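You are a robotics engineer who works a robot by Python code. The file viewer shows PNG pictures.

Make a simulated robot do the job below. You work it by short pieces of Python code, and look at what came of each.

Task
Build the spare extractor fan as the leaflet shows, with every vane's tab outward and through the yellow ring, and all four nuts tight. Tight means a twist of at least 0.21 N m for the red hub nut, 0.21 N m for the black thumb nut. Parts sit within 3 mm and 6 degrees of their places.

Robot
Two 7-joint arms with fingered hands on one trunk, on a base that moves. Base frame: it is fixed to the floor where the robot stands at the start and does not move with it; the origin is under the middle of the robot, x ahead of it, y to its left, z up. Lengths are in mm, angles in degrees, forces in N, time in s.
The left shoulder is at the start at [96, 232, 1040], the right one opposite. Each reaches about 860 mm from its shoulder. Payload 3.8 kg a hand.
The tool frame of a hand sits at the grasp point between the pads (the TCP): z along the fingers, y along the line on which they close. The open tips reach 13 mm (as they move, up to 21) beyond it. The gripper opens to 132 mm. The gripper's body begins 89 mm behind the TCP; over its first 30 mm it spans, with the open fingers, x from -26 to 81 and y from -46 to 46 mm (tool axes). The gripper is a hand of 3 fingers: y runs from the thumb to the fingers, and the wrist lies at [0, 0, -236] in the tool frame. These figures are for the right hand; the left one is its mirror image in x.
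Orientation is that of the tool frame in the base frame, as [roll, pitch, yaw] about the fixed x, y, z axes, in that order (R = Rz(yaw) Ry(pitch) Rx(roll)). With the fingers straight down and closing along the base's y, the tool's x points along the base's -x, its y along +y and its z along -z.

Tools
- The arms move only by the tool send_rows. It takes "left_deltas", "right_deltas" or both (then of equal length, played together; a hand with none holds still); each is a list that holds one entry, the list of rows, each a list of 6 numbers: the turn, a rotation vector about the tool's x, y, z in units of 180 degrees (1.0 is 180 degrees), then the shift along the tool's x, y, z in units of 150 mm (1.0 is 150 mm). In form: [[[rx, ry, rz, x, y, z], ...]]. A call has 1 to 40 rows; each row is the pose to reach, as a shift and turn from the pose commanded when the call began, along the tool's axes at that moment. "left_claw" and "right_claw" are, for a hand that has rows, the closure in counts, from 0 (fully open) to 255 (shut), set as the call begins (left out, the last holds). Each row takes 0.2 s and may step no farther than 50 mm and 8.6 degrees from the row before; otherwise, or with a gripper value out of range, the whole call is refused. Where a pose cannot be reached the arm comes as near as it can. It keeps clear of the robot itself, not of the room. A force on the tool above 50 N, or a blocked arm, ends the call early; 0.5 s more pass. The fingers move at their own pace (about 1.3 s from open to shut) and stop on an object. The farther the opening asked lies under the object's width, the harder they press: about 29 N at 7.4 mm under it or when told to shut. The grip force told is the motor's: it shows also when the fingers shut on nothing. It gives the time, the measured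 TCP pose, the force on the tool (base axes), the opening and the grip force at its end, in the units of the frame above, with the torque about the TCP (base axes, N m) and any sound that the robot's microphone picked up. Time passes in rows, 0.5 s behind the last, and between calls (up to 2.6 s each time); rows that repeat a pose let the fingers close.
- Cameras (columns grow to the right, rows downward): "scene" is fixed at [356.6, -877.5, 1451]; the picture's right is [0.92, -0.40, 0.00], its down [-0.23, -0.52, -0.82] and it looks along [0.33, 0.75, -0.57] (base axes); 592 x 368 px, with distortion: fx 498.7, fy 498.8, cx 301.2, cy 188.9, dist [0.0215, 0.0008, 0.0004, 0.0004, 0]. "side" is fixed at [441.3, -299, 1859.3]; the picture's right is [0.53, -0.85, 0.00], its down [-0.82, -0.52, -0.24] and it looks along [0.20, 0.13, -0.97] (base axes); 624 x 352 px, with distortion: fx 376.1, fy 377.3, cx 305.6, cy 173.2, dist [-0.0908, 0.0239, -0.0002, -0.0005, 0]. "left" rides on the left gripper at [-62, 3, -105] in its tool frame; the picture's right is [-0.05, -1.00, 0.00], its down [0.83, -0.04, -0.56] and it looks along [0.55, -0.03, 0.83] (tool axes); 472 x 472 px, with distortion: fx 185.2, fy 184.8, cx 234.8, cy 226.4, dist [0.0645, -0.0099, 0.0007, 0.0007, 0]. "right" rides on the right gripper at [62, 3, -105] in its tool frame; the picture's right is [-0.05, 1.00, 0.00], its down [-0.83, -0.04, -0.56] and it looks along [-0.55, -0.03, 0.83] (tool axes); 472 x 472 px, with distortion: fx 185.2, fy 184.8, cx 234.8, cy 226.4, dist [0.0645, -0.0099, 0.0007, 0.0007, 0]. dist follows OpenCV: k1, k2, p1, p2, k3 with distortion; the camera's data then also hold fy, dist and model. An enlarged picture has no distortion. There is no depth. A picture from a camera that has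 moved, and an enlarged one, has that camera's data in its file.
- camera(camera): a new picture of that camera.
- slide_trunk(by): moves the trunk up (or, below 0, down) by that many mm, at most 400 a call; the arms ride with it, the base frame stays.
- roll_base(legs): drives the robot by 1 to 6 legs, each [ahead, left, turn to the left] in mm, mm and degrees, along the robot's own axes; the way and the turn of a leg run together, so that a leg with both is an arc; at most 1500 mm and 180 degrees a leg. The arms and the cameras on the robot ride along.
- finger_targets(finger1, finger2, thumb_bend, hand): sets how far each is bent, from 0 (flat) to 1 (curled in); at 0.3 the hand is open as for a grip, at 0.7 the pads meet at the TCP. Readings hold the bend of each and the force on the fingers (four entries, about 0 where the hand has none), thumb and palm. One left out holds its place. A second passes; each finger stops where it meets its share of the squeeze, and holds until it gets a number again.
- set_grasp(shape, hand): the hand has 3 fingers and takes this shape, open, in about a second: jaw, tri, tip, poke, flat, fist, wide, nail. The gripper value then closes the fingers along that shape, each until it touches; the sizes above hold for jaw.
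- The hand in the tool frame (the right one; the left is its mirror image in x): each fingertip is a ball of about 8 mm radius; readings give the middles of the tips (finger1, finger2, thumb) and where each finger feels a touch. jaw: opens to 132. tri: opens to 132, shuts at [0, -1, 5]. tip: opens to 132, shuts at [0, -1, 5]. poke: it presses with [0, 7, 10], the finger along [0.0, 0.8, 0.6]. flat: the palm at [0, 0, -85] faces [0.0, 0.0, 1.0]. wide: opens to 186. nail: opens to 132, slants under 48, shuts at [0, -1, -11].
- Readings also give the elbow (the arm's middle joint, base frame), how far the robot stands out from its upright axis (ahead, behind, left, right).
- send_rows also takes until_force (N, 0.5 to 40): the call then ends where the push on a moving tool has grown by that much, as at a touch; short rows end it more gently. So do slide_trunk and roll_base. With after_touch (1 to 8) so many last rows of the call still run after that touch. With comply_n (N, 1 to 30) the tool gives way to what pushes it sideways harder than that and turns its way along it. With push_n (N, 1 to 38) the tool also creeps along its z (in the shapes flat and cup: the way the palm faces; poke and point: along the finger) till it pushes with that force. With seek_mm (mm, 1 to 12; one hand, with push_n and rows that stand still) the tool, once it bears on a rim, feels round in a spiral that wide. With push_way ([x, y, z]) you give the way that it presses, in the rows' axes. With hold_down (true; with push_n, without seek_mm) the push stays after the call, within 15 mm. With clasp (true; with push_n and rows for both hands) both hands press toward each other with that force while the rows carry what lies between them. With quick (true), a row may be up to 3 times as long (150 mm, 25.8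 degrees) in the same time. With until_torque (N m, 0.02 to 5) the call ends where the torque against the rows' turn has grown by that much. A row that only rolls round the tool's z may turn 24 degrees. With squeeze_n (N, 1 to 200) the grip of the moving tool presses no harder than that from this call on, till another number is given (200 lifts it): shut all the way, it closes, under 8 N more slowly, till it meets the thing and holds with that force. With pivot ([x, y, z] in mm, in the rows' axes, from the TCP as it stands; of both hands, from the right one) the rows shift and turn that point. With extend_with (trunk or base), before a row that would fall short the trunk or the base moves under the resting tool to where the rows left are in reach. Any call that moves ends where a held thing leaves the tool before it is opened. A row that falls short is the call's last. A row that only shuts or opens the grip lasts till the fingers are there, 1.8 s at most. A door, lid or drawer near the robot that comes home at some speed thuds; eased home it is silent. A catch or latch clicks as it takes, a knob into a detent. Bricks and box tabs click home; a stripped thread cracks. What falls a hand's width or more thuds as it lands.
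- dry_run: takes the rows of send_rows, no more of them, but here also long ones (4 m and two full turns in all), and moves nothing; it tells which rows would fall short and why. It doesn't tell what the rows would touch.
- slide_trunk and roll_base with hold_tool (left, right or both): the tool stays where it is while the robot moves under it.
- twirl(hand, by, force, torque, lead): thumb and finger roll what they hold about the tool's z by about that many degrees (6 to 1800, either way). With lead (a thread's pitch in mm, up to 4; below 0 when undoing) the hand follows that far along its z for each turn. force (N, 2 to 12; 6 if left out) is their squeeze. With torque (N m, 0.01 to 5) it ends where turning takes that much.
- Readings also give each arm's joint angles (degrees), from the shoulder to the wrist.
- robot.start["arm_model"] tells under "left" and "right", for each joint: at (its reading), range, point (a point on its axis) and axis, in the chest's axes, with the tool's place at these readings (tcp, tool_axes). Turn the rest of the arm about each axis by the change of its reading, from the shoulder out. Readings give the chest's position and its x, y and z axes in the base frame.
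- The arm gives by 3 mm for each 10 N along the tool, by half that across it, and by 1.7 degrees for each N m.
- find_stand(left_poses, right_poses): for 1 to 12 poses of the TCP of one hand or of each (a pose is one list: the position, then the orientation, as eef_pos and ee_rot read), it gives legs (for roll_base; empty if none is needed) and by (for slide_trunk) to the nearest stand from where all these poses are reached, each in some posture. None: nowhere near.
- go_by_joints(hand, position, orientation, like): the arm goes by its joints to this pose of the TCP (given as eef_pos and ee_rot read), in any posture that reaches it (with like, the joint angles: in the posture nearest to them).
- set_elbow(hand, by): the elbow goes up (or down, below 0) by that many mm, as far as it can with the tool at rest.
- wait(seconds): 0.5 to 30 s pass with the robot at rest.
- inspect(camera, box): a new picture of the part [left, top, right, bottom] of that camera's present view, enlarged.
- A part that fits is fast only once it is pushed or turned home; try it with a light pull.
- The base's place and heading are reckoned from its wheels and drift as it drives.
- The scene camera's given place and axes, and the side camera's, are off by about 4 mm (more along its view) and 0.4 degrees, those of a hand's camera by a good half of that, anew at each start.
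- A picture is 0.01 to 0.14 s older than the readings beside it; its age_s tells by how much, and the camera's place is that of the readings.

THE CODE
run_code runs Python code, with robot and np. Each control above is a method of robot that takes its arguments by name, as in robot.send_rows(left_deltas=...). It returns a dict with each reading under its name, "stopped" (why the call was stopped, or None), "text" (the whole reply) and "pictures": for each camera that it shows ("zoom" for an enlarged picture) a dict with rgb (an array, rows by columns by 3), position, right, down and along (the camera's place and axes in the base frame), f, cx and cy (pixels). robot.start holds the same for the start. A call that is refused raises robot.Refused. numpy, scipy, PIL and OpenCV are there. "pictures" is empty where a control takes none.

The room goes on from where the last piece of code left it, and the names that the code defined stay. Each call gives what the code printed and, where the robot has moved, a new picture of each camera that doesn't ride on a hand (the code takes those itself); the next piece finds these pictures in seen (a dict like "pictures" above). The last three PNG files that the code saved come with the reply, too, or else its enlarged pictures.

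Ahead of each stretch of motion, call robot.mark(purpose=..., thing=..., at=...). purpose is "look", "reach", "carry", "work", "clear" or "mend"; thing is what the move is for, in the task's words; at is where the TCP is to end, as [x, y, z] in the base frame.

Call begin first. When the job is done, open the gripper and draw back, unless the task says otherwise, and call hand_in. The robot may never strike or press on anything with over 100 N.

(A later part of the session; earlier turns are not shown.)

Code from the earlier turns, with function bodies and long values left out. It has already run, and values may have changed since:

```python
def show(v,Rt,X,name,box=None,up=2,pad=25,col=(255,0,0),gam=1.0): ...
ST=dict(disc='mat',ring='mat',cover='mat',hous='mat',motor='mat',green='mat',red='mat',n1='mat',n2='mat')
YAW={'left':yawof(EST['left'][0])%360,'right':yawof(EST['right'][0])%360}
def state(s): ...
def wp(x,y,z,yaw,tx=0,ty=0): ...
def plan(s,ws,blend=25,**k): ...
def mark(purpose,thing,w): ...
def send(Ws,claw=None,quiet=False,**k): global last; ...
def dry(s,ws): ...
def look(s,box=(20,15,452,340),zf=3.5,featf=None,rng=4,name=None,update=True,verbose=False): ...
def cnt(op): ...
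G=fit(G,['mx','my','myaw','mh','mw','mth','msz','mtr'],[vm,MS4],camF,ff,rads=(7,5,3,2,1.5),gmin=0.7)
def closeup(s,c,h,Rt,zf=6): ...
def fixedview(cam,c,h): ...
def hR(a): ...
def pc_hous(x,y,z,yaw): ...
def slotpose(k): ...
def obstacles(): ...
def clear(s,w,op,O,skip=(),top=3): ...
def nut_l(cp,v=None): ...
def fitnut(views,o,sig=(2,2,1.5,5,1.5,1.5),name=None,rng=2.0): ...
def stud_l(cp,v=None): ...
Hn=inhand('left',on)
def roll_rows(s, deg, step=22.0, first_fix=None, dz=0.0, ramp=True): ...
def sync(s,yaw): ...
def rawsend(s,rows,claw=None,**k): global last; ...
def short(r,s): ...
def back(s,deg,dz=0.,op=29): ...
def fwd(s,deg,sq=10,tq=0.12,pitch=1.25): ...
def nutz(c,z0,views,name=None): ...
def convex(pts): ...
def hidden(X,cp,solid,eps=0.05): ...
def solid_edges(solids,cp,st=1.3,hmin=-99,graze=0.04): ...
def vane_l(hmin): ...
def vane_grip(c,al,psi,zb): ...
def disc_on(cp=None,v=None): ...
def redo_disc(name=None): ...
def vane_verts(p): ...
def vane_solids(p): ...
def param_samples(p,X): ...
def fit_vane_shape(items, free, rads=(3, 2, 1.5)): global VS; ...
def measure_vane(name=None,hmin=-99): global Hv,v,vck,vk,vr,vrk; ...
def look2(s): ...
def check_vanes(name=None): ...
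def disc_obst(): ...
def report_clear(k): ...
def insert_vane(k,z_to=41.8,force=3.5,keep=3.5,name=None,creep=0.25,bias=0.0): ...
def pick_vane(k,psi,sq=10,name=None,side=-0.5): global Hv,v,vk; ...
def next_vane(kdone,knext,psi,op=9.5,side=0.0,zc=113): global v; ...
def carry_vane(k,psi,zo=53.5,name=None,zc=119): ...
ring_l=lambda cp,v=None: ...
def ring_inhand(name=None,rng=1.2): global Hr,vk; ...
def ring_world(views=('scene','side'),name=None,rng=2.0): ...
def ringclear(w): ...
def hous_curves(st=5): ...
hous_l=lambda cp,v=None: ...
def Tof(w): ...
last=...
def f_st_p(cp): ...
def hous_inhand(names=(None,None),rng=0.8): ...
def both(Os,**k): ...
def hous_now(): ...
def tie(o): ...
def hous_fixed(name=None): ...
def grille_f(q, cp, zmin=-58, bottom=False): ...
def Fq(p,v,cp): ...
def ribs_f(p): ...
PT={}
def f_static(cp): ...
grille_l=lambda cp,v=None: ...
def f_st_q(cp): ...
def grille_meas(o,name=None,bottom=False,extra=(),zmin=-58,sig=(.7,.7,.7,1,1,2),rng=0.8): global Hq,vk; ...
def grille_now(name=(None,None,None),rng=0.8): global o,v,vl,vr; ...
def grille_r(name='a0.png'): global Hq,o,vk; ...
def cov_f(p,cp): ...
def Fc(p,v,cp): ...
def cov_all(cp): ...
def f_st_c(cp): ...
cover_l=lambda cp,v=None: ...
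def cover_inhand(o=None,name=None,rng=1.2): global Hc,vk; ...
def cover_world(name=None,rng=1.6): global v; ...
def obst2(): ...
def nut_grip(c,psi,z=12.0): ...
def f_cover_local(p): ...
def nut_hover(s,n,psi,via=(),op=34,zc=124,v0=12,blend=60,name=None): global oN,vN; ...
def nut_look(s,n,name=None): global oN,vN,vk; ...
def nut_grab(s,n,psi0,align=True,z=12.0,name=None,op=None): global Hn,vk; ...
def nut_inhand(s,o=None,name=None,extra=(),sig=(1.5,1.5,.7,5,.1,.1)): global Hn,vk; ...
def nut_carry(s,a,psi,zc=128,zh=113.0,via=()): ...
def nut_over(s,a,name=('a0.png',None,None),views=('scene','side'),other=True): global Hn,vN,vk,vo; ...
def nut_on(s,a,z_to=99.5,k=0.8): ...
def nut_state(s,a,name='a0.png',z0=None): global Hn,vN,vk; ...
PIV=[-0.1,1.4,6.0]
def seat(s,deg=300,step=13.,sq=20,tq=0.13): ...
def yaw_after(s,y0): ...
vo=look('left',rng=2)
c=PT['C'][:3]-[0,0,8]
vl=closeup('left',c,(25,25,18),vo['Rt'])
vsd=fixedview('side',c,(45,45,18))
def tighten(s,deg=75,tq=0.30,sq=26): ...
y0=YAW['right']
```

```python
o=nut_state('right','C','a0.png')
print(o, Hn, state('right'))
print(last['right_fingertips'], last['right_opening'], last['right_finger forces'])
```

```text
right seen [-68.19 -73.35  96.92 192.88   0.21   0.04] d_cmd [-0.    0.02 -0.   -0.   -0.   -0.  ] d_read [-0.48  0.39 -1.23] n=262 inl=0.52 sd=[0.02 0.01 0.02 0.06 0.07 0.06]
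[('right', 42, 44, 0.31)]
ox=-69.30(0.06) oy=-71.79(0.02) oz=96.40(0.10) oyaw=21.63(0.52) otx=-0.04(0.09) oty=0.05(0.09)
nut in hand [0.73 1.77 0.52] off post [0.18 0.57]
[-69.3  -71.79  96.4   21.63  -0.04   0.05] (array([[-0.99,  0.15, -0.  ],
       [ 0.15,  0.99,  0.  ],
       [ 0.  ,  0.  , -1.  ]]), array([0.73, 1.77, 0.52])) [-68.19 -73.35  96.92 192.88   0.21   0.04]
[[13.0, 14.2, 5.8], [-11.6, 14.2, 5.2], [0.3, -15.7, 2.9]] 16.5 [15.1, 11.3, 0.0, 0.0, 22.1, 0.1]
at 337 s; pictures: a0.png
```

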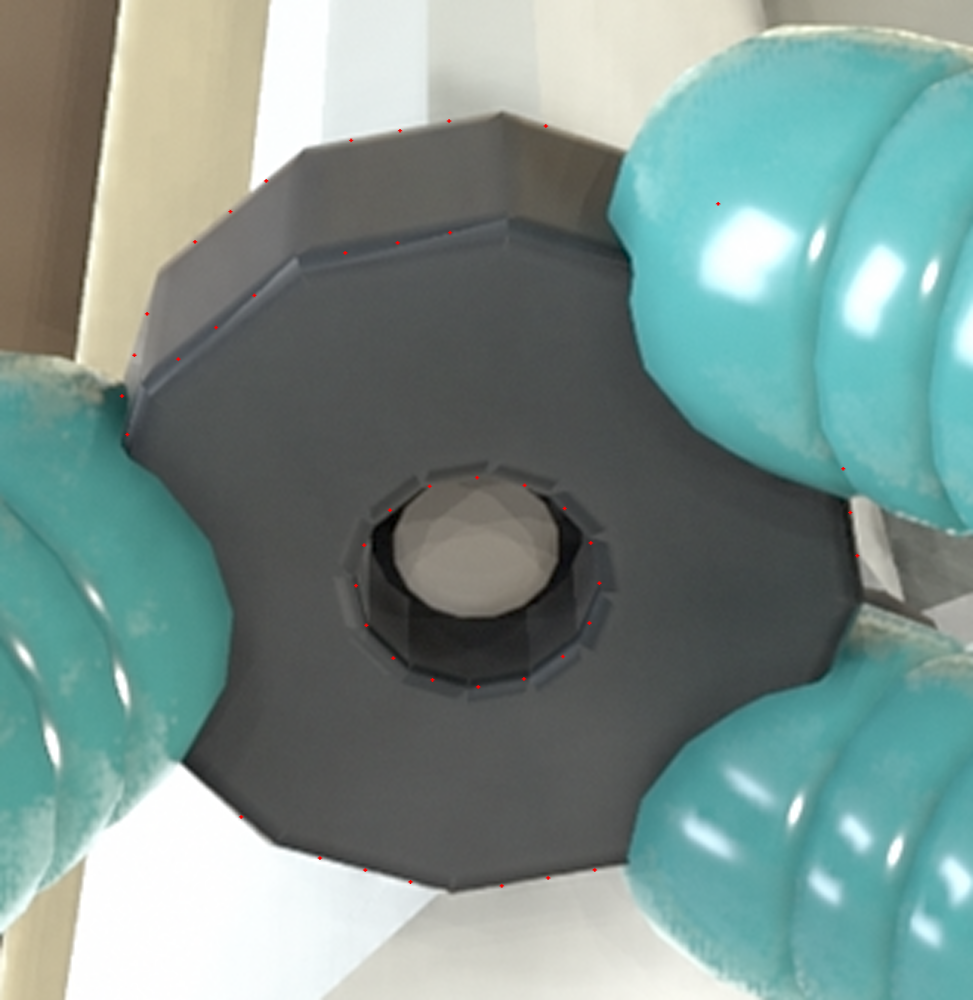

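```python
s='right'
mark('work','black thumb nut',state(s))
y0=YAW[s]
back(s,128.7,dz=0); sync(s,y0+128.7)
r=rawsend(s,[[0.]*6]*2,255,pivot=PIV,squeeze_n=26); short(r,s); print(r['right_fingertips'],r['right_torque'])
y1=YAW[s]
r=tighten(s,deg=90,tq=0.30); sync(s,yaw_after(s,y1)); print(YAW[s]-y1)
```

```text
[340.9] z [-67.86 -71.95  96.75] yaw -39.2 F [0.37 0.21 0.2 ] Tz -0.01 open 30.7 ff [0.1, 0.0, 0.0, 0.0, 0.0, 0.0] q7 49.9 []
[342.3] z [-67.96 -71.92  96.35] yaw -39.2 F [-0.51 -0.38  0.5 ] Tz 0.0 open 21.2 ff [7.7, 8.4, 0.0, 0.0, 15.6, 0.0] q7 49.9 []
[[12.3, 17.2, 4.2], [-12.2, 17.2, 5.1], [-0.2, -18.5, 3.0]] [-0.03, 0.0, 0.0]
[347.7] z [-66.99 -72.18  97.75] yaw -69.0 F [ 0.44  0.5  -0.7 ] Tz 0.25 open 20.8 ff [15.3, 12.0, 0.0, 0.1, 24.2, 0.0] q7 77.9 ['stopped in row 13 (right hand): the torque grew by the amount asked; the commanded pose is now the measured one']
stopped in row 13 (right hand): the torque grew by the amount asked; the commanded pose is now the measured one [-0.03, 0.02, 0.25] [[12.3, 16.0, 3.9], [-12.2, 17.2, 5.1], [-0.2, -18.5, 3.0]]
-30.55575334006255
at 348 s; pictures: scene, side
```

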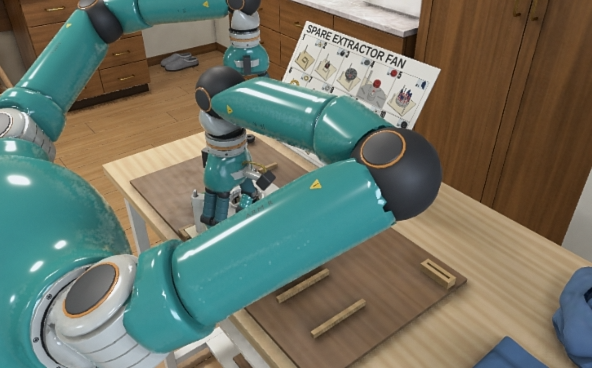

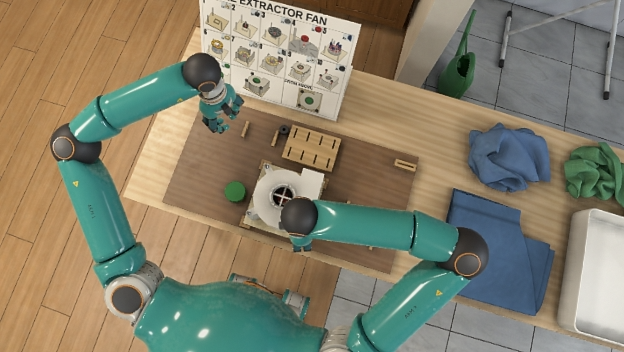

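```python
print(state('left'),state('right'),last['left_joint angles'],last['right_joint angles'])
```

```text
[135.35 185.68 145.11 240.21  -0.33   0.12] [-66.99 -72.18  97.75 291.02   0.16   0.7 ] [140.4, 69.0, -85.1, 90.5, -66.9, 98.6, 22.8] [143.7, 61.5, -77.9, 129.5, -60.1, 85.3, 77.9]
at 348 s; pictures: none, as the robot has not moved
```

```python
B_=PT['B']
for psi in (320,335,345,355):
    print(psi); dry('left',[wp(G['n3x'],G['n3y'],124,300),wp(G['n3x'],G['n3y'],10.5,300),wp(G['n3x'],G['n3y'],128,300),wp(B_[0],B_[1],128,psi),wp(B_[0],B_[1],100,psi)])
```

```text
320
every row is in reach
left fingertips at the last pose, as now bent (base frame): [[456.0, -113.0, 930.0], [478.0, -123.0, 930.0], [481.0, -90.0, 931.0]]
335
every row is in reach
left fingertips at the last pose, as now bent (base frame): [[459.0, -117.0, 930.0], [483.0, -122.0, 930.0], [477.0, -89.0, 931.0]]
345
every row is in reach
left fingertips at the last pose, as now bent (base frame): [[462.0, -120.0, 930.0], [486.0, -120.0, 930.0], [474.0, -89.0, 931.0]]
355
every row is in reach
left fingertips at the last pose, as now bent (base frame): [[464.0, -122.0, 930.0], [488.0, -118.0, 930.0], [471.0, -89.0, 931.0]]
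at 348 s; pictures: scene, side
```

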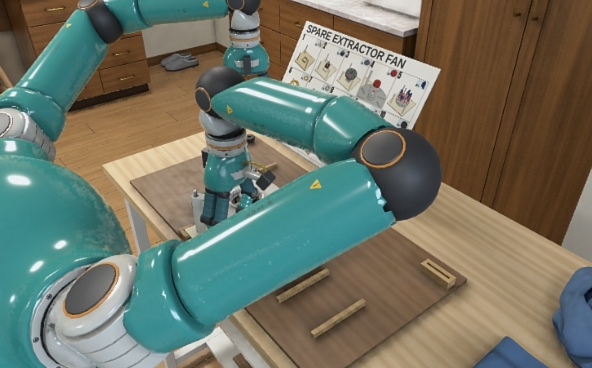

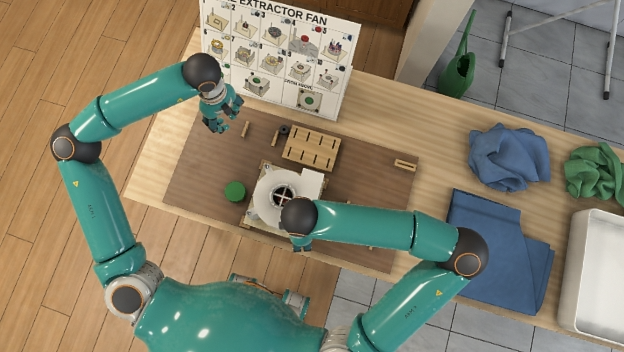

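```python
G['n1x'],G['n1y'],G['n1z']=PT['C'][0],PT['C'][1],96.3
WL=nut_hover('left','n3',290,zc=118,blend=50,v0=4)
wr=state('right'); park=wp(150,-291,135,297)
WR=np.vstack([wr,plan('right',[np.r_[wr[:2],135,wr[3],0,0],park],blend=18,v0=4,v1=3,acc=9)])
print(len(WL),len(WR)); O=obst2()
print([clear('right',w,30,O,skip=('postC',),top=1) for w in WR[:8]])
send({'left':WL,'right':WR},claw={'left':cnt(34),'right':cnt(32)})
ST['n1']='on'
oN=nut_look('left','n3','a0.png')
```

```text
12 path [(99,)]
12 14
[[(3.0, 'hous', 'th_tip')], [(11.4, 'hous', 'th_tip')], [(44.3, 'collar', 'th_tip')], [], [], [], [], []]
[351.0] left read [211.99 312.07  32.15] yaw -70.3 F [-0.38  0.51  0.7 ] T [ 0.01 -0.02  0.  ] open 33.9 grip 0.0 ff [0.1, 0.0, 0.0, 0.0, 0.0, 0.1] q [128.7, 72.8, -93.5, 75.5, -73.2, 87.3, 48.3] tips [[-12.5, 24.3, 4.3], [11.7, 24.7, 5.0], [0.0, -25.5, 4.2]] trunk 162.0 stopped None
   >> left joints allow a turn about the tool's z of: [220.0, -120.0] | right joints allow a turn about the tool's z of: [160.0, -190.0]
[351.0] right read [ 149.43 -292.93  136.05] yaw -63.4 F [ 0.65 -0.69  0.2 ] T [ 0.01 -0.01  0.  ] open 32.8 grip 0.0 ff [0.0, 0.0, 0.0, 0.0, 0.0, 0.1] q [133.6, 79.3, -80.3, 88.5, -71.9, 102.4, 14.2] tips [[12.2, 23.9, 5.6], [-11.6, 24.3, 4.9], [-0.8, -25.6, 4.5]] trunk 162.0 stopped None
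   >> left joints allow a turn about the tool's z of: [220.0, -120.0] | right joints allow a turn about the tool's z of: [160.0, -190.0]
left seen [211.18 311.4   32.74 289.72  -0.19   0.17] d_cmd [ 0.56 -1.05 -0.26 -0.28 -0.19  0.17] d_read [-0.81 -0.67  0.6 ] n=48 inl=0.62 sd=[0.14 0.18 0.06 0.75 0.18 1.18]
[('left', 63, 64, 0.37)]
ox=209.19(0.02) oy=311.54(0.04) oz=9.41(0.08) oyaw=5.32(0.55) otx=0.04(0.09) oty=0.00(0.10)
at 351 s; pictures: scene, side, a0.png
```

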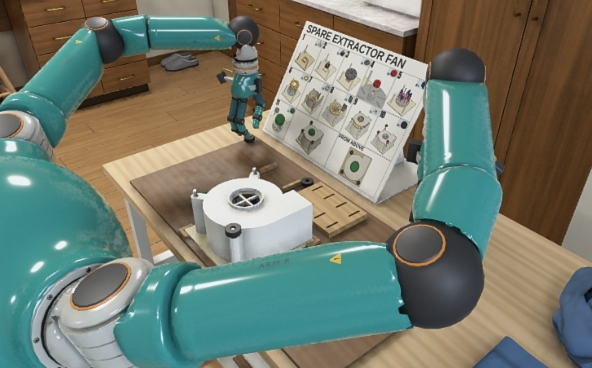

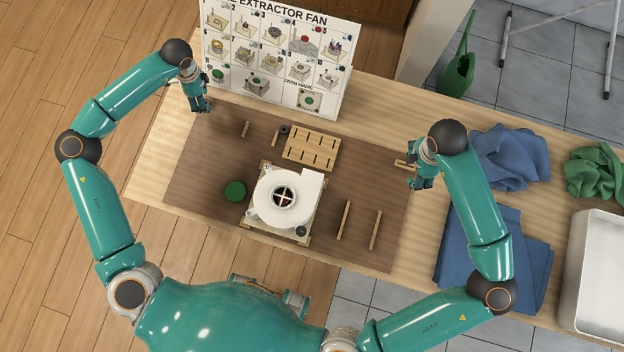

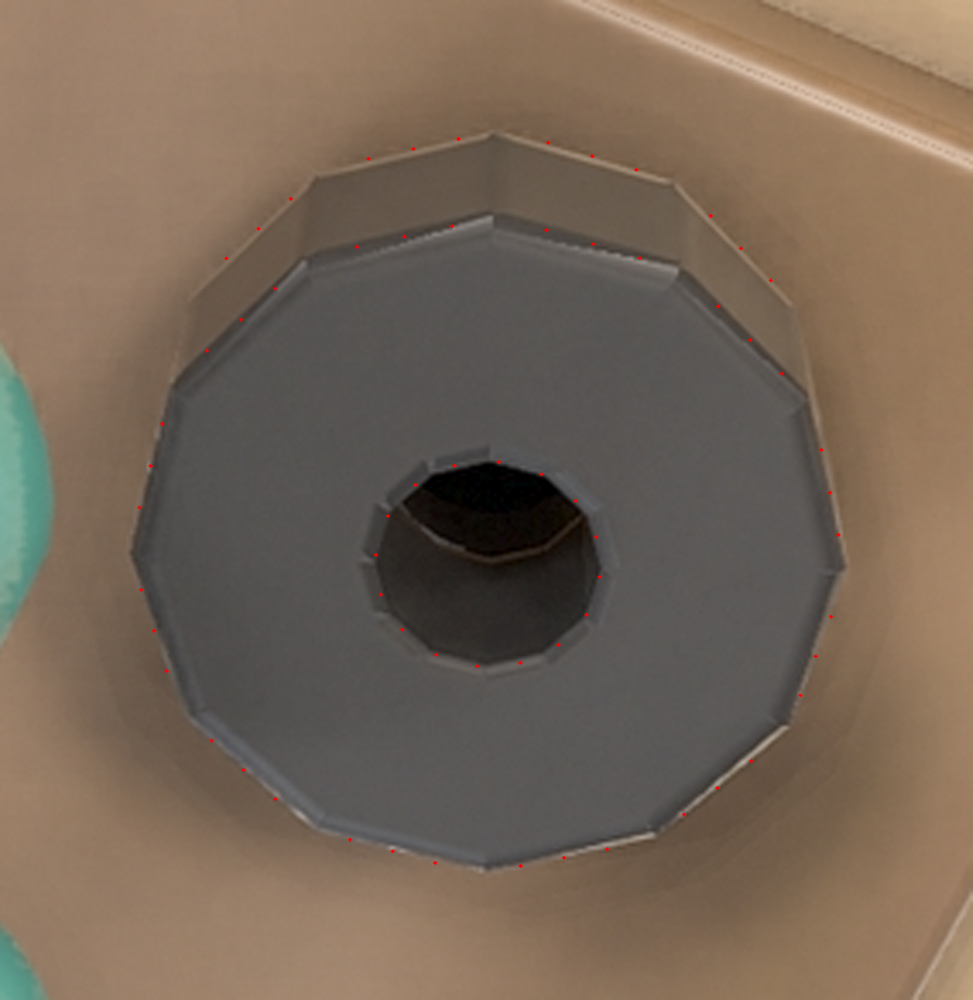

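```python
o=nut_grab('left','n3',300,align=True,z=10.5,name='a0.png'); print(o)
```

```text
grip [210.73 312.66  10.41 305.32   0.     0.  ] []
[353.6] left read [209.75 313.79  10.55] yaw -54.7 F [-0.17  0.15  0.1 ] T [-0.05  0.01 -0.01] open 20.4 grip 11.7 ff [5.6, 5.4, 0.0, 0.0, 10.8, 0.0] q [126.9, 73.0, -94.4, 76.7, -73.7, 84.4, 64.2] tips [[-12.2, 17.9, 4.8], [12.7, 18.2, 5.5], [0.3, -18.5, 4.3]] trunk 162.0 stopped None
   >> left joints allow a turn about the tool's z of: [230.0, -110.0]
[('left', 49, 49, 0.51)]
ox=210.04(0.05) oy=310.62(0.06) oz=7.84(0.14) oyaw=7.82(0.69) otx=0.09(0.09) oty=-0.03(0.10)
nut in hand [1.26 1.74 2.57]
[210.04 310.62   7.84   7.82   0.09  -0.03]
at 354 s; pictures: scene, side, a0.png
```

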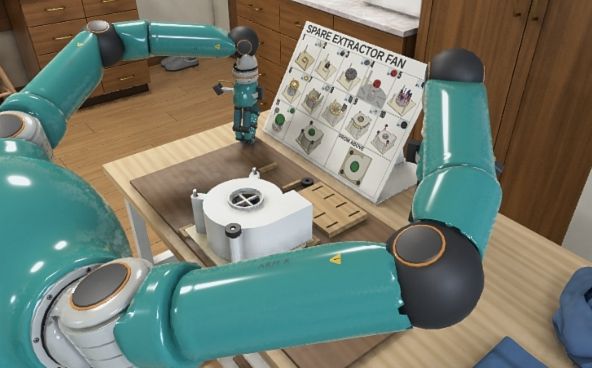

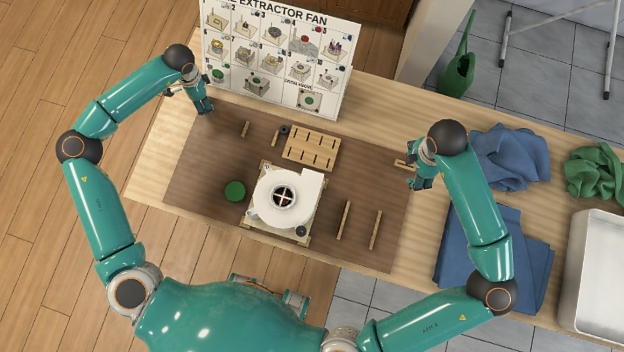

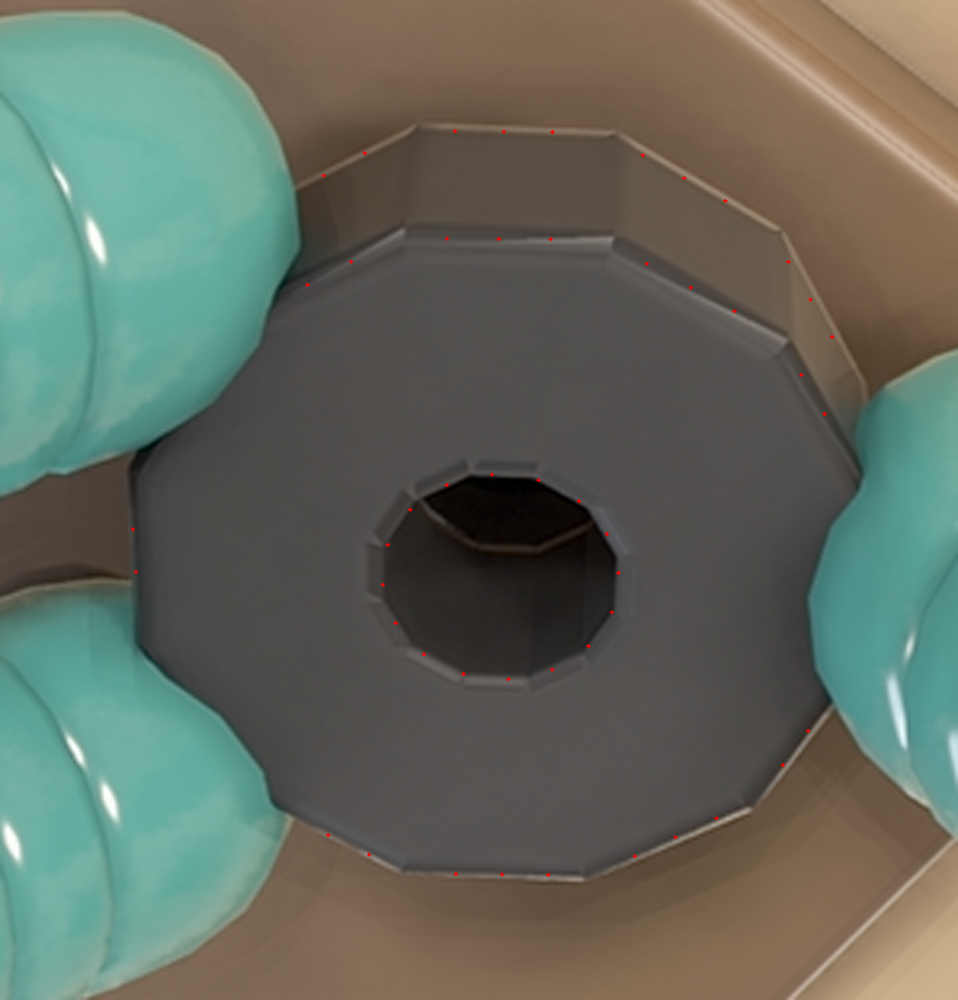

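```python
Hn=(Hn[0],np.array([0.3,1.8,1.0]))
W=nut_carry('left','B',340)
send({'left':W})
o=nut_over('left','B',name=('a0.png','a1.png',None))
```

```text
17 hand [(13.6, 'postB', 'fa_tip'), (99,)] nut [227, 228, 232, 239, 238, 220, 193, 164, 135, 110, 89, 65, 49, 35, 24, 16, 10]
[357.4] left read [-64.02  69.39 114.35] yaw -19.9 F [ 0.26 -0.59 -0.6 ] T [-0.    0.03 -0.02] open 20.1 grip 12.1 ff [5.6, 5.5, 0.0, 0.0, 10.5, 0.1] q [155.5, 63.4, -89.7, 128.2, -55.2, 80.1, 162.1] tips [[-12.2, 17.9, 4.8], [12.7, 18.2, 5.5], [0.3, -18.5, 4.3]] trunk 162.0 stopped None
   >> left joints allow a turn about the tool's z of: [350.0, -10.0]
left seen [-65.64  67.69 113.74 340.26   0.06   0.  ] d_cmd [-0.5  -1.81 -0.26  0.26  0.06  0.  ] d_read [-1.62 -1.7  -0.6 ] n=323 inl=0.54 sd=[0.02 0.01 0.02 0.06 0.07 0.07]
right seen [ 149.62 -289.39  139.57  296.7    -1.04    0.96] d_cmd [-0.38  1.61  4.57 -0.3  -1.04  0.96] d_read [2.52 1.79 4.42] n=141 inl=0.47 sd=[0.07 0.05 0.03 0.28 0.26 0.38]
[('left', 48, 51, 0.54), ('scene', 15, 26, 0.51), ('side', 7, 9, 0.71), ('right', 25, 32, 0.67)]
ox=-65.92(0.03) oy=66.01(0.02) oz=113.03(0.03) oyaw=10.73(0.59) otx=-0.01(0.09) oty=-0.01(0.09)
nut in hand [0.31 1.68 0.71] off post [-0.44 -1.7 ]
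at 357 s; pictures: scene, side, a0.png, a1.png
```

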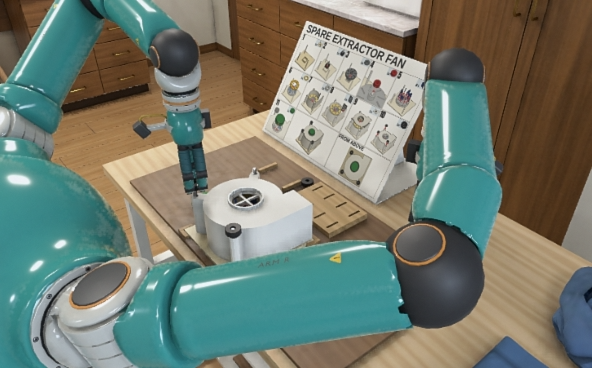

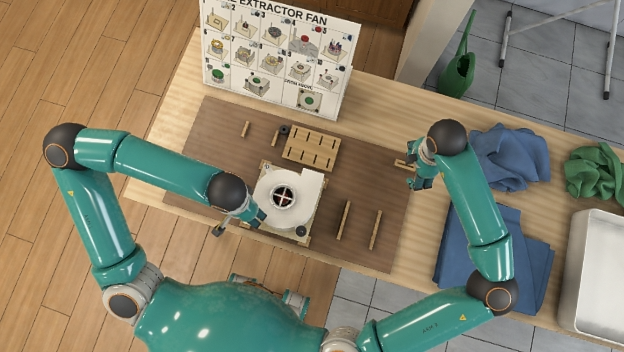

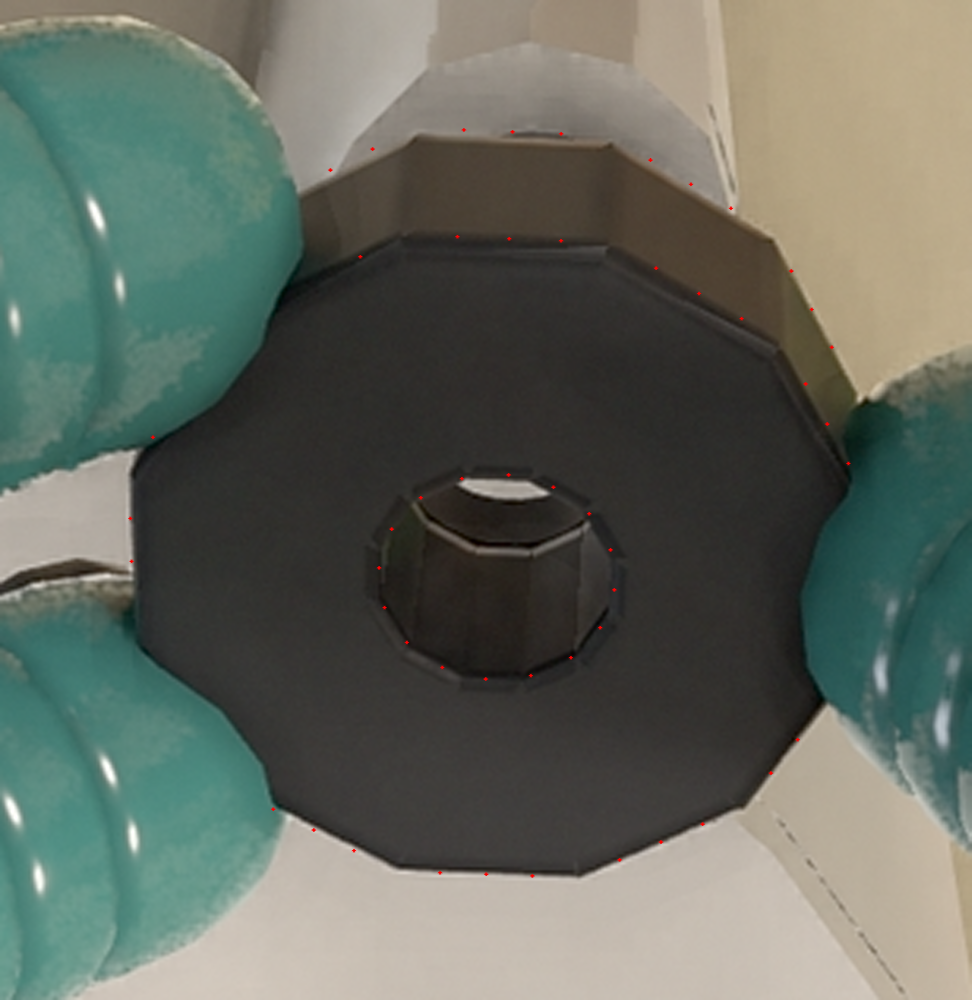

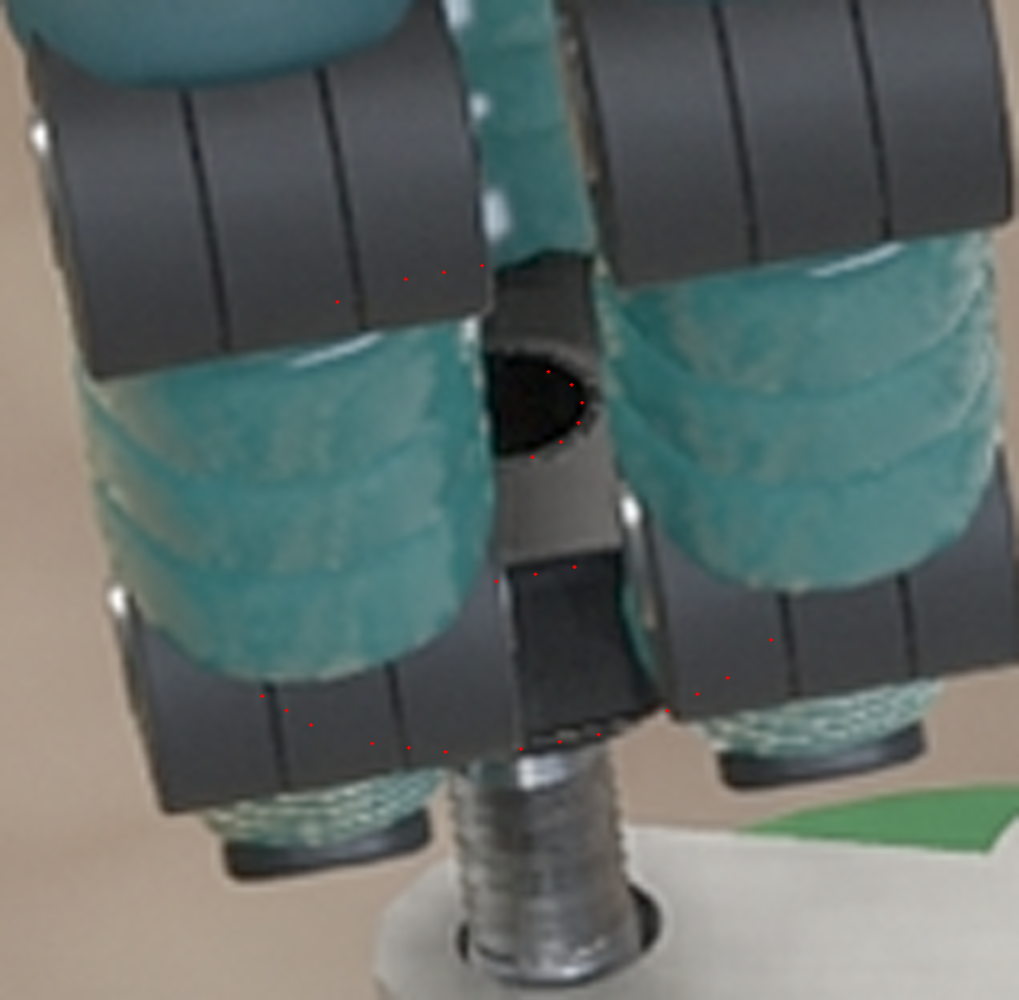

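```python
o=nut_on('left','B'); print(o)
```

```text
[359.7] left read [-64.07  71.57 102.05] yaw -20.0 F [-0.41  0.42  0.3 ] T [-0.02  0.04 -0.01] open 20.0 grip 11.2 ff [5.7, 5.8, 0.0, 0.1, 11.2, 0.0] q [154.4, 63.6, -90.2, 129.4, -56.7, 78.9, 162.6] tips [[-12.2, 17.9, 4.8], [12.6, 17.1, 5.3], [0.3, -18.5, 4.3]] trunk 162.0 stopped stopped in row 8 (left hand): the force on the tool changed by as much as was asked; the commanded pose now lies on the row's line, as far along as the tool got
   >> left joints allow a turn about the tool's z of: [350.0, -10.0] | stopped in row 8 (left hand): the force on the tool changed by as much as was asked; the commanded pose now lies on the row's line, as far along as the tool got
left seen [-65.46  69.66 103.16 340.17  -0.04   0.09] d_cmd [-1.39 -1.91  1.11  0.15 -0.08 -0.01] d_read [-1.39 -1.91  1.11] n=324 inl=0.48 sd=[0.02 0.01 0.02 0.06 0.07 0.06]
[('left', 51, 51, 0.27)]
ox=-64.81(0.06) oy=67.83(0.03) oz=101.27(0.12) oyaw=12.81(0.54) otx=0.05(0.09) oty=0.07(0.09)
nut in hand [1.23 1.5  1.89] off post [0.66 0.12]
[-64.81  67.83 101.27  12.81   0.05   0.07]
at 360 s; pictures: scene, side, a0.png
```

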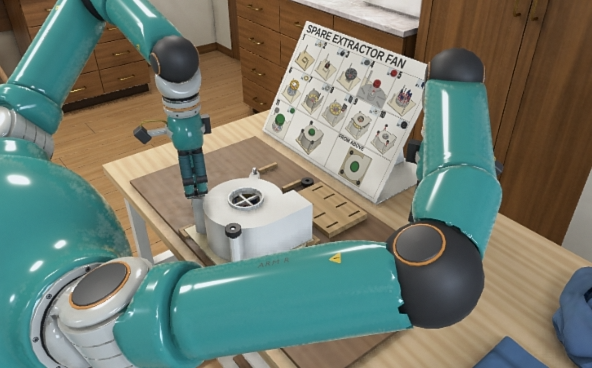

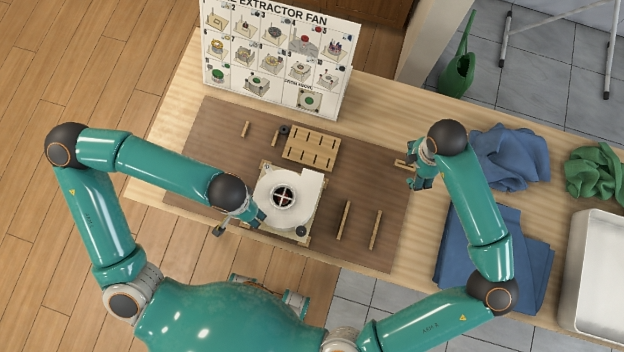

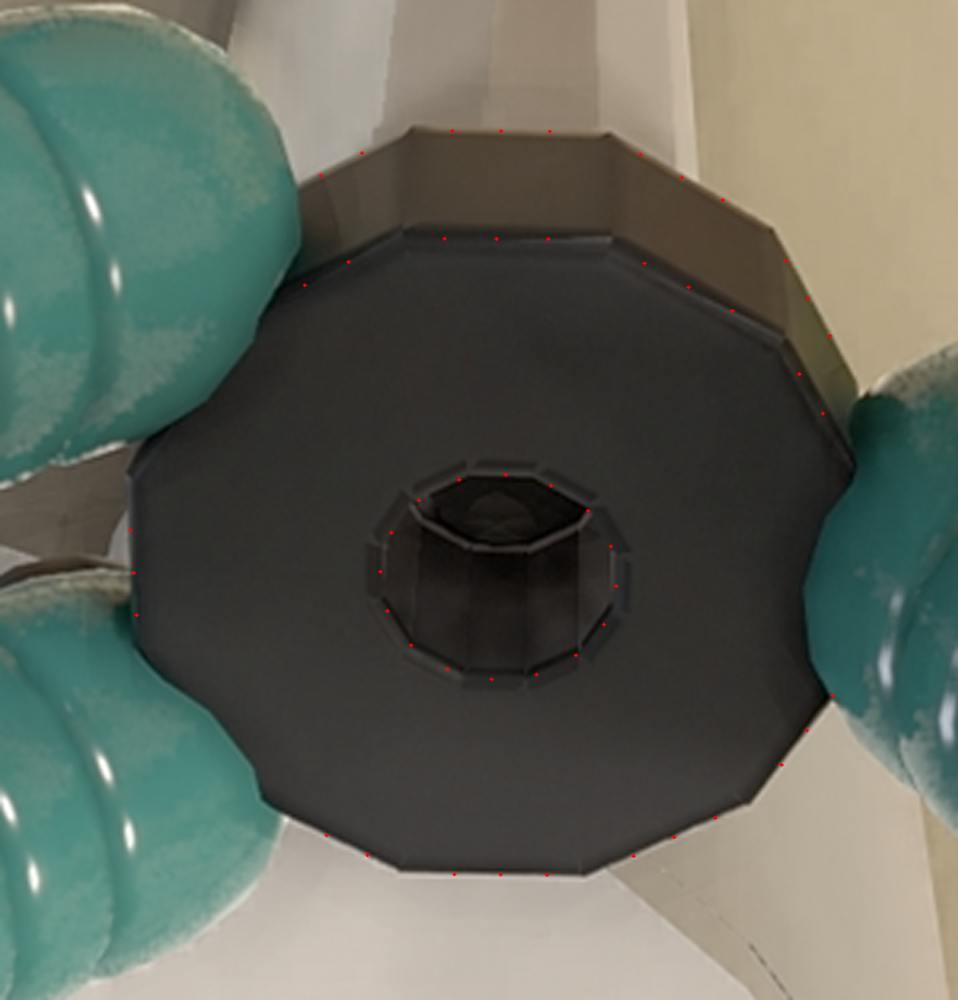

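```python
s='left'; print([j['range'] for j in robot.start['arm_model']['left']['joints']] if 'joints' in robot.start['arm_model']['left'] else robot.start['arm_model']['left'].keys())
PIV=[0.3,1.6,6.0]
mark('work','black thumb nut',state(s)-[0,0,5,0,0,0])
y0=YAW[s]
r=rawsend(s,roll_rows(s,330,23.),255,pivot=PIV,push_n=3,until_torque=0.12); short(r,s); print(r['stopped'])
sync(s,yaw_after(s,y0)); print(YAW[s]-y0)
o=nut_state(s,'B','a0.png',z0=100.5); print(o)
```

```text
dict_keys(['at', 'range', 'point', 'axis', 'slides', 'tcp', 'tool_axes'])
[363.7] z [-65.69  69.72 100.65] yaw 10.0 F [-0.91 -1.11  3.6 ] Tz 0.0 open 20.1 ff [6.8, 6.7, 0.0, 0.1, 10.7, 0.0] q7 -148.2 []
None
-330.1543984575405
left seen [-66.19  68.81 101.49  10.33  -0.28  -0.19] d_cmd [-0.5  -0.92  0.85  0.31  0.22 -0.11] d_read [-0.5  -0.92  0.85] n=221 inl=0.54 sd=[0.01 0.02 0.02 0.05 0.1  0.06]
[('left', 49, 49, 0.27)]
ox=-64.97(0.06) oy=67.88(0.02) oz=100.08(0.12) oyaw=13.99(0.60) otx=0.03(0.09) oty=0.03(0.09)
nut in hand [1.03 1.12 1.42] off post [0.5  0.17]
[-64.97  67.88 100.08  13.99   0.03   0.03]
at 364 s; pictures: scene, side, a0.png
```

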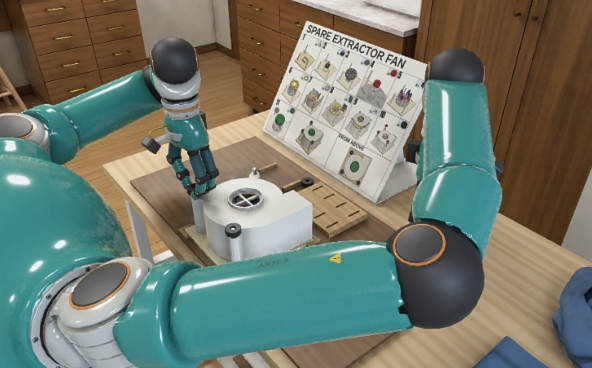

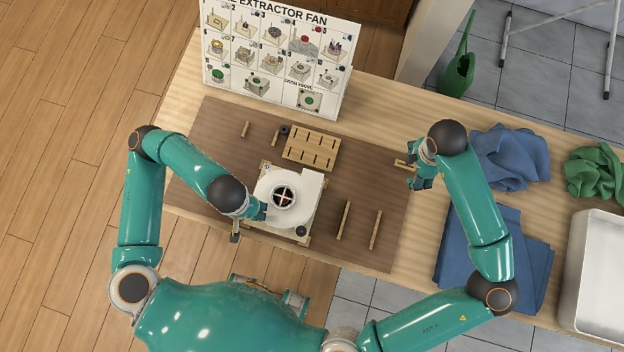

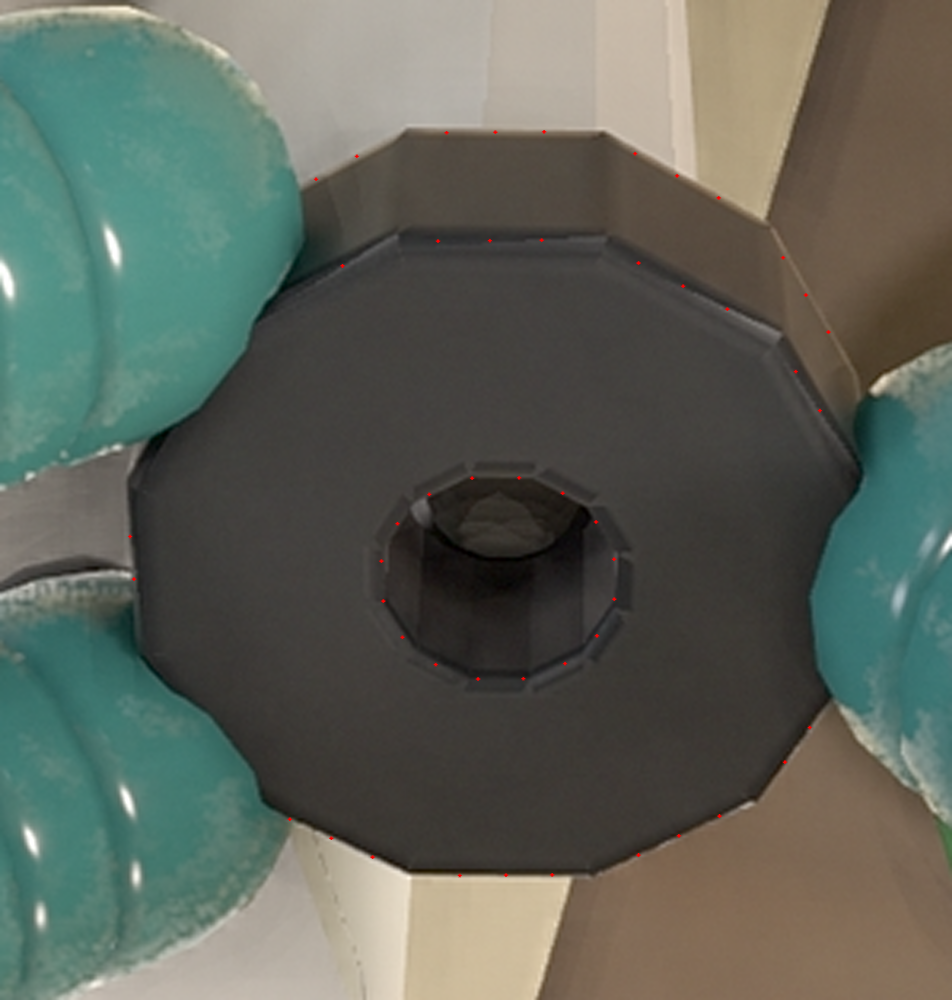

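```python
y0=YAW[s]
back(s,330,dz=-1.4); sync(s,y0+330); print(last['left_joint angles'],last['left_elbow'] if 'left_elbow' in last else '')
y0=YAW[s]
fwd(s,330); print(last['stopped'],last['left_joint angles']); sync(s,yaw_after(s,y0)); print(YAW[s]-y0)
o=nut_state(s,'B','a0.png',z0=99.2); print(o)
```

```text
[368.3] z [-62.89  70.54 102.45] yaw -19.6 F [-0.41  0.    0.1 ] Tz 0.01 open 28.0 ff [0.0, 0.0, 0.1, 0.0, 0.1, 0.0] q7 162.3 []
[156.2, 63.5, -92.7, 129.6, -56.6, 77.4, 162.3] [385.3, 178.7, 1223.0]
[372.5] z [-65.15  70.2   99.15] yaw 10.2 F [-0.78 -0.21  0.2 ] Tz 0.03 open 19.3 ff [5.2, 5.0, 0.0, 0.1, 9.2, 0.1] q7 -153.2 []
None [122.0, 54.4, -51.7, 129.2, -66.3, 104.2, -153.2]
-330.1106084217971
left seen [-65.95  68.99 100.35  10.57  -0.07  -0.14] d_cmd [-0.8  -1.22  1.2   0.35  0.14 -0.2 ] d_read [-0.8  -1.22  1.2 ] n=223 inl=0.53 sd=[0.01 0.02 0.02 0.05 0.1  0.06]
[('left', 47, 48, 0.33)]
ox=-65.01(0.07) oy=67.94(0.03) oz=99.03(0.13) oyaw=15.05(0.63) otx=0.02(0.10) oty=0.04(0.09)
nut in hand [0.73 1.2  1.32] off post [0.46 0.23]
[-65.01  67.94  99.03  15.05   0.02   0.04]
at 373 s; pictures: scene, side, a0.png
```

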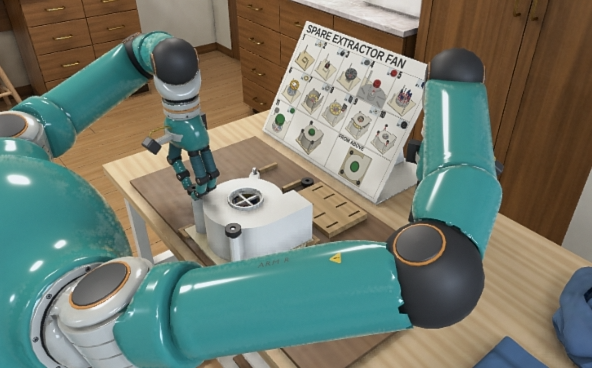

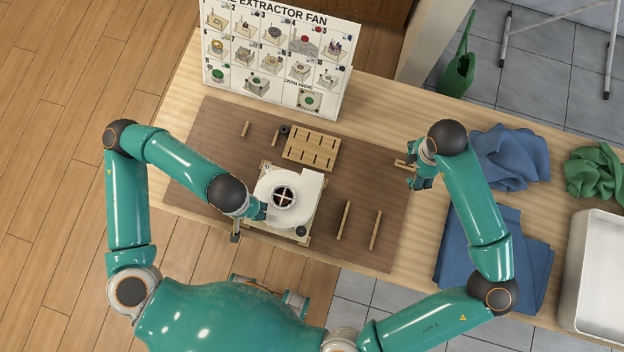

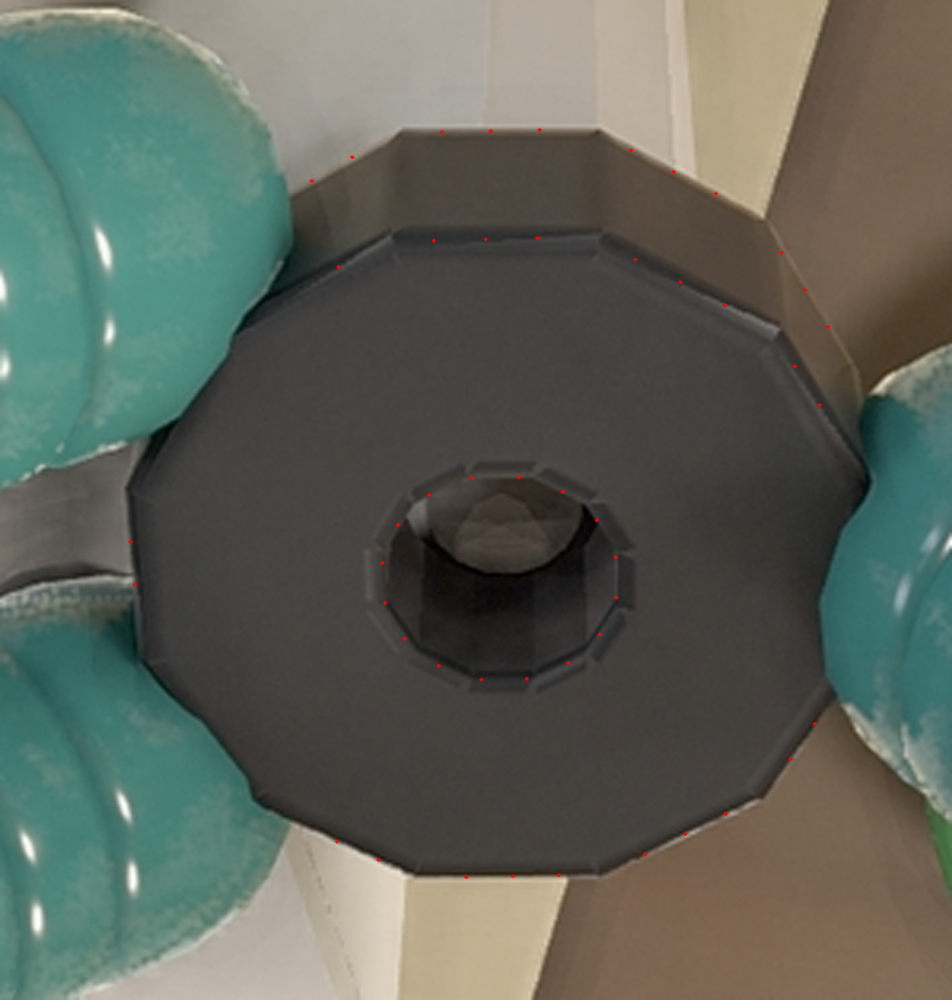

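```python
for k in range(2):
    y0=YAW[s]; back(s,330,dz=0.); sync(s,y0+330)
    if last['stopped']: print('stopped',last['stopped']); break
    y0=YAW[s]; fwd(s,330); sync(s,yaw_after(s,y0)); print(YAW[s]-y0,last['stopped'])
    if last['stopped']: break
o=nut_state(s,'B','a0.png',z0=97); print(o)
```

```text
[377.1] z [-64.2   70.68 100.05] yaw -19.8 F [0.66 0.55 0.2 ] Tz 0.0 open 27.1 ff [0.1, 0.0, 0.0, 0.0, 0.0, 0.0] q7 163.1 []
[381.8] z [-64.95  70.56  98.75] yaw 10.2 F [-1.57  0.31  0.2 ] Tz 0.03 open 20.6 ff [5.4, 4.5, 0.1, 0.0, 9.1, 0.0] q7 -153.8 []
-330.3485292559978 None
[386.2] z [-64.44  70.53  99.25] yaw -19.7 F [0.71 0.33 0.2 ] Tz -0.02 open 28.6 ff [0.0, 0.0, 0.0, 0.0, 0.0, 0.1] q7 163.2 []
[390.5] z [-64.57  69.64  98.55] yaw 10.3 F [-0.41  0.    0.9 ] Tz 0.03 open 20.8 ff [4.8, 4.2, 0.0, 0.0, 8.7, 0.0] q7 -153.8 []
-329.90000000000003 None
left seen [-66.21  68.79  98.48  10.59  -0.04  -0.12] d_cmd [-1.64 -0.84 -0.07  0.27 -0.04 -0.12] d_read [-1.64 -0.84 -0.07] n=219 inl=0.54 sd=[0.01 0.02 0.02 0.05 0.09 0.05]
[('left', 49, 50, 0.26)]
ox=-64.99(0.07) oy=67.89(0.03) oz=96.71(0.13) oyaw=16.22(0.59) otx=0.01(0.09) oty=0.02(0.09)
nut in hand [1.03 1.11 1.78] off post [0.48 0.18]
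[-64.99  67.89  96.71  16.22   0.01   0.02]
at 390 s; pictures: scene, side, a0.png
```

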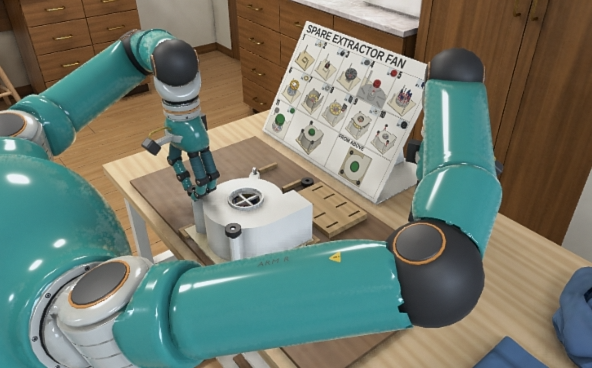

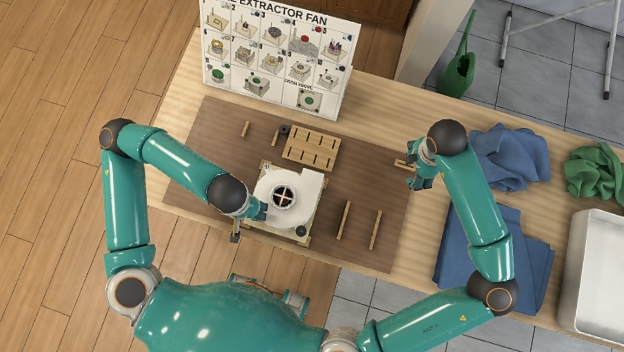

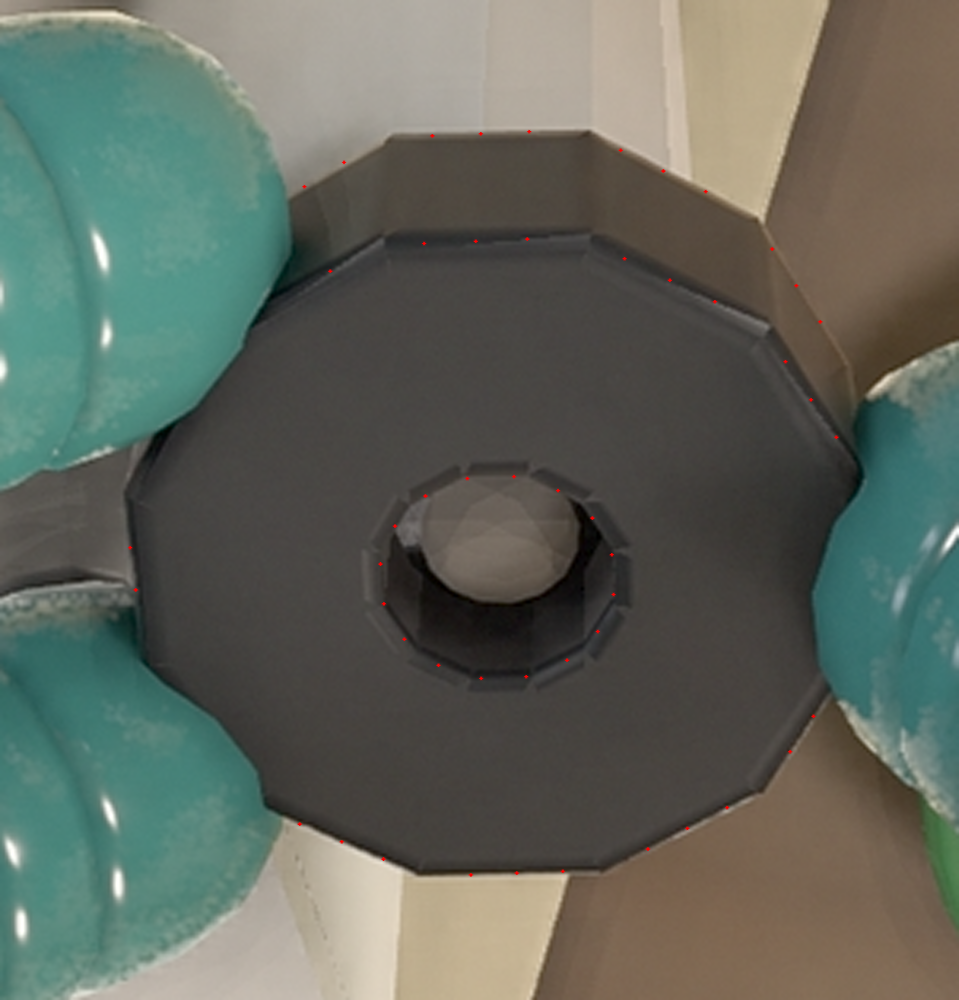

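```python
y0=YAW[s]; back(s,332,dz=0.3); sync(s,y0+332)
y0=YAW[s]; r=seat(s,deg=290,step=13,sq=26,tq=0.11); sync(s,yaw_after(s,y0)); print(YAW[s]-y0, r['left_torque'],r['left_fingertips'])
```

```text
[395.0] z [-64.18  69.95  97.75] yaw -17.8 F [ 0.9  -0.13  0.1 ] Tz -0.01 open 28.2 ff [0.0, 0.0, 0.0, 0.0, 0.0, 0.0] q7 164.5 []
[400.3] z [-67.14  68.14  94.95] yaw 127.1 F [-1.13 -1.15 -0.4 ] Tz 0.0 open 21.2 ff [11.8, 13.3, 0.0, 0.0, 24.3, 0.1] q7 -38.5 ['stopped in row 21 (left hand): the torque grew by the amount asked; the commanded pose is now the measured one']
stopped in row 21 (left hand): the torque grew by the amount asked; the commanded pose is now the measured one
-215.46759560721668 [-0.02, 0.01, 0.0] [[-12.0, 17.3, 4.0], [12.2, 15.6, 5.3], [0.3, -17.9, 3.3]]
at 400 s; pictures: scene, side
```

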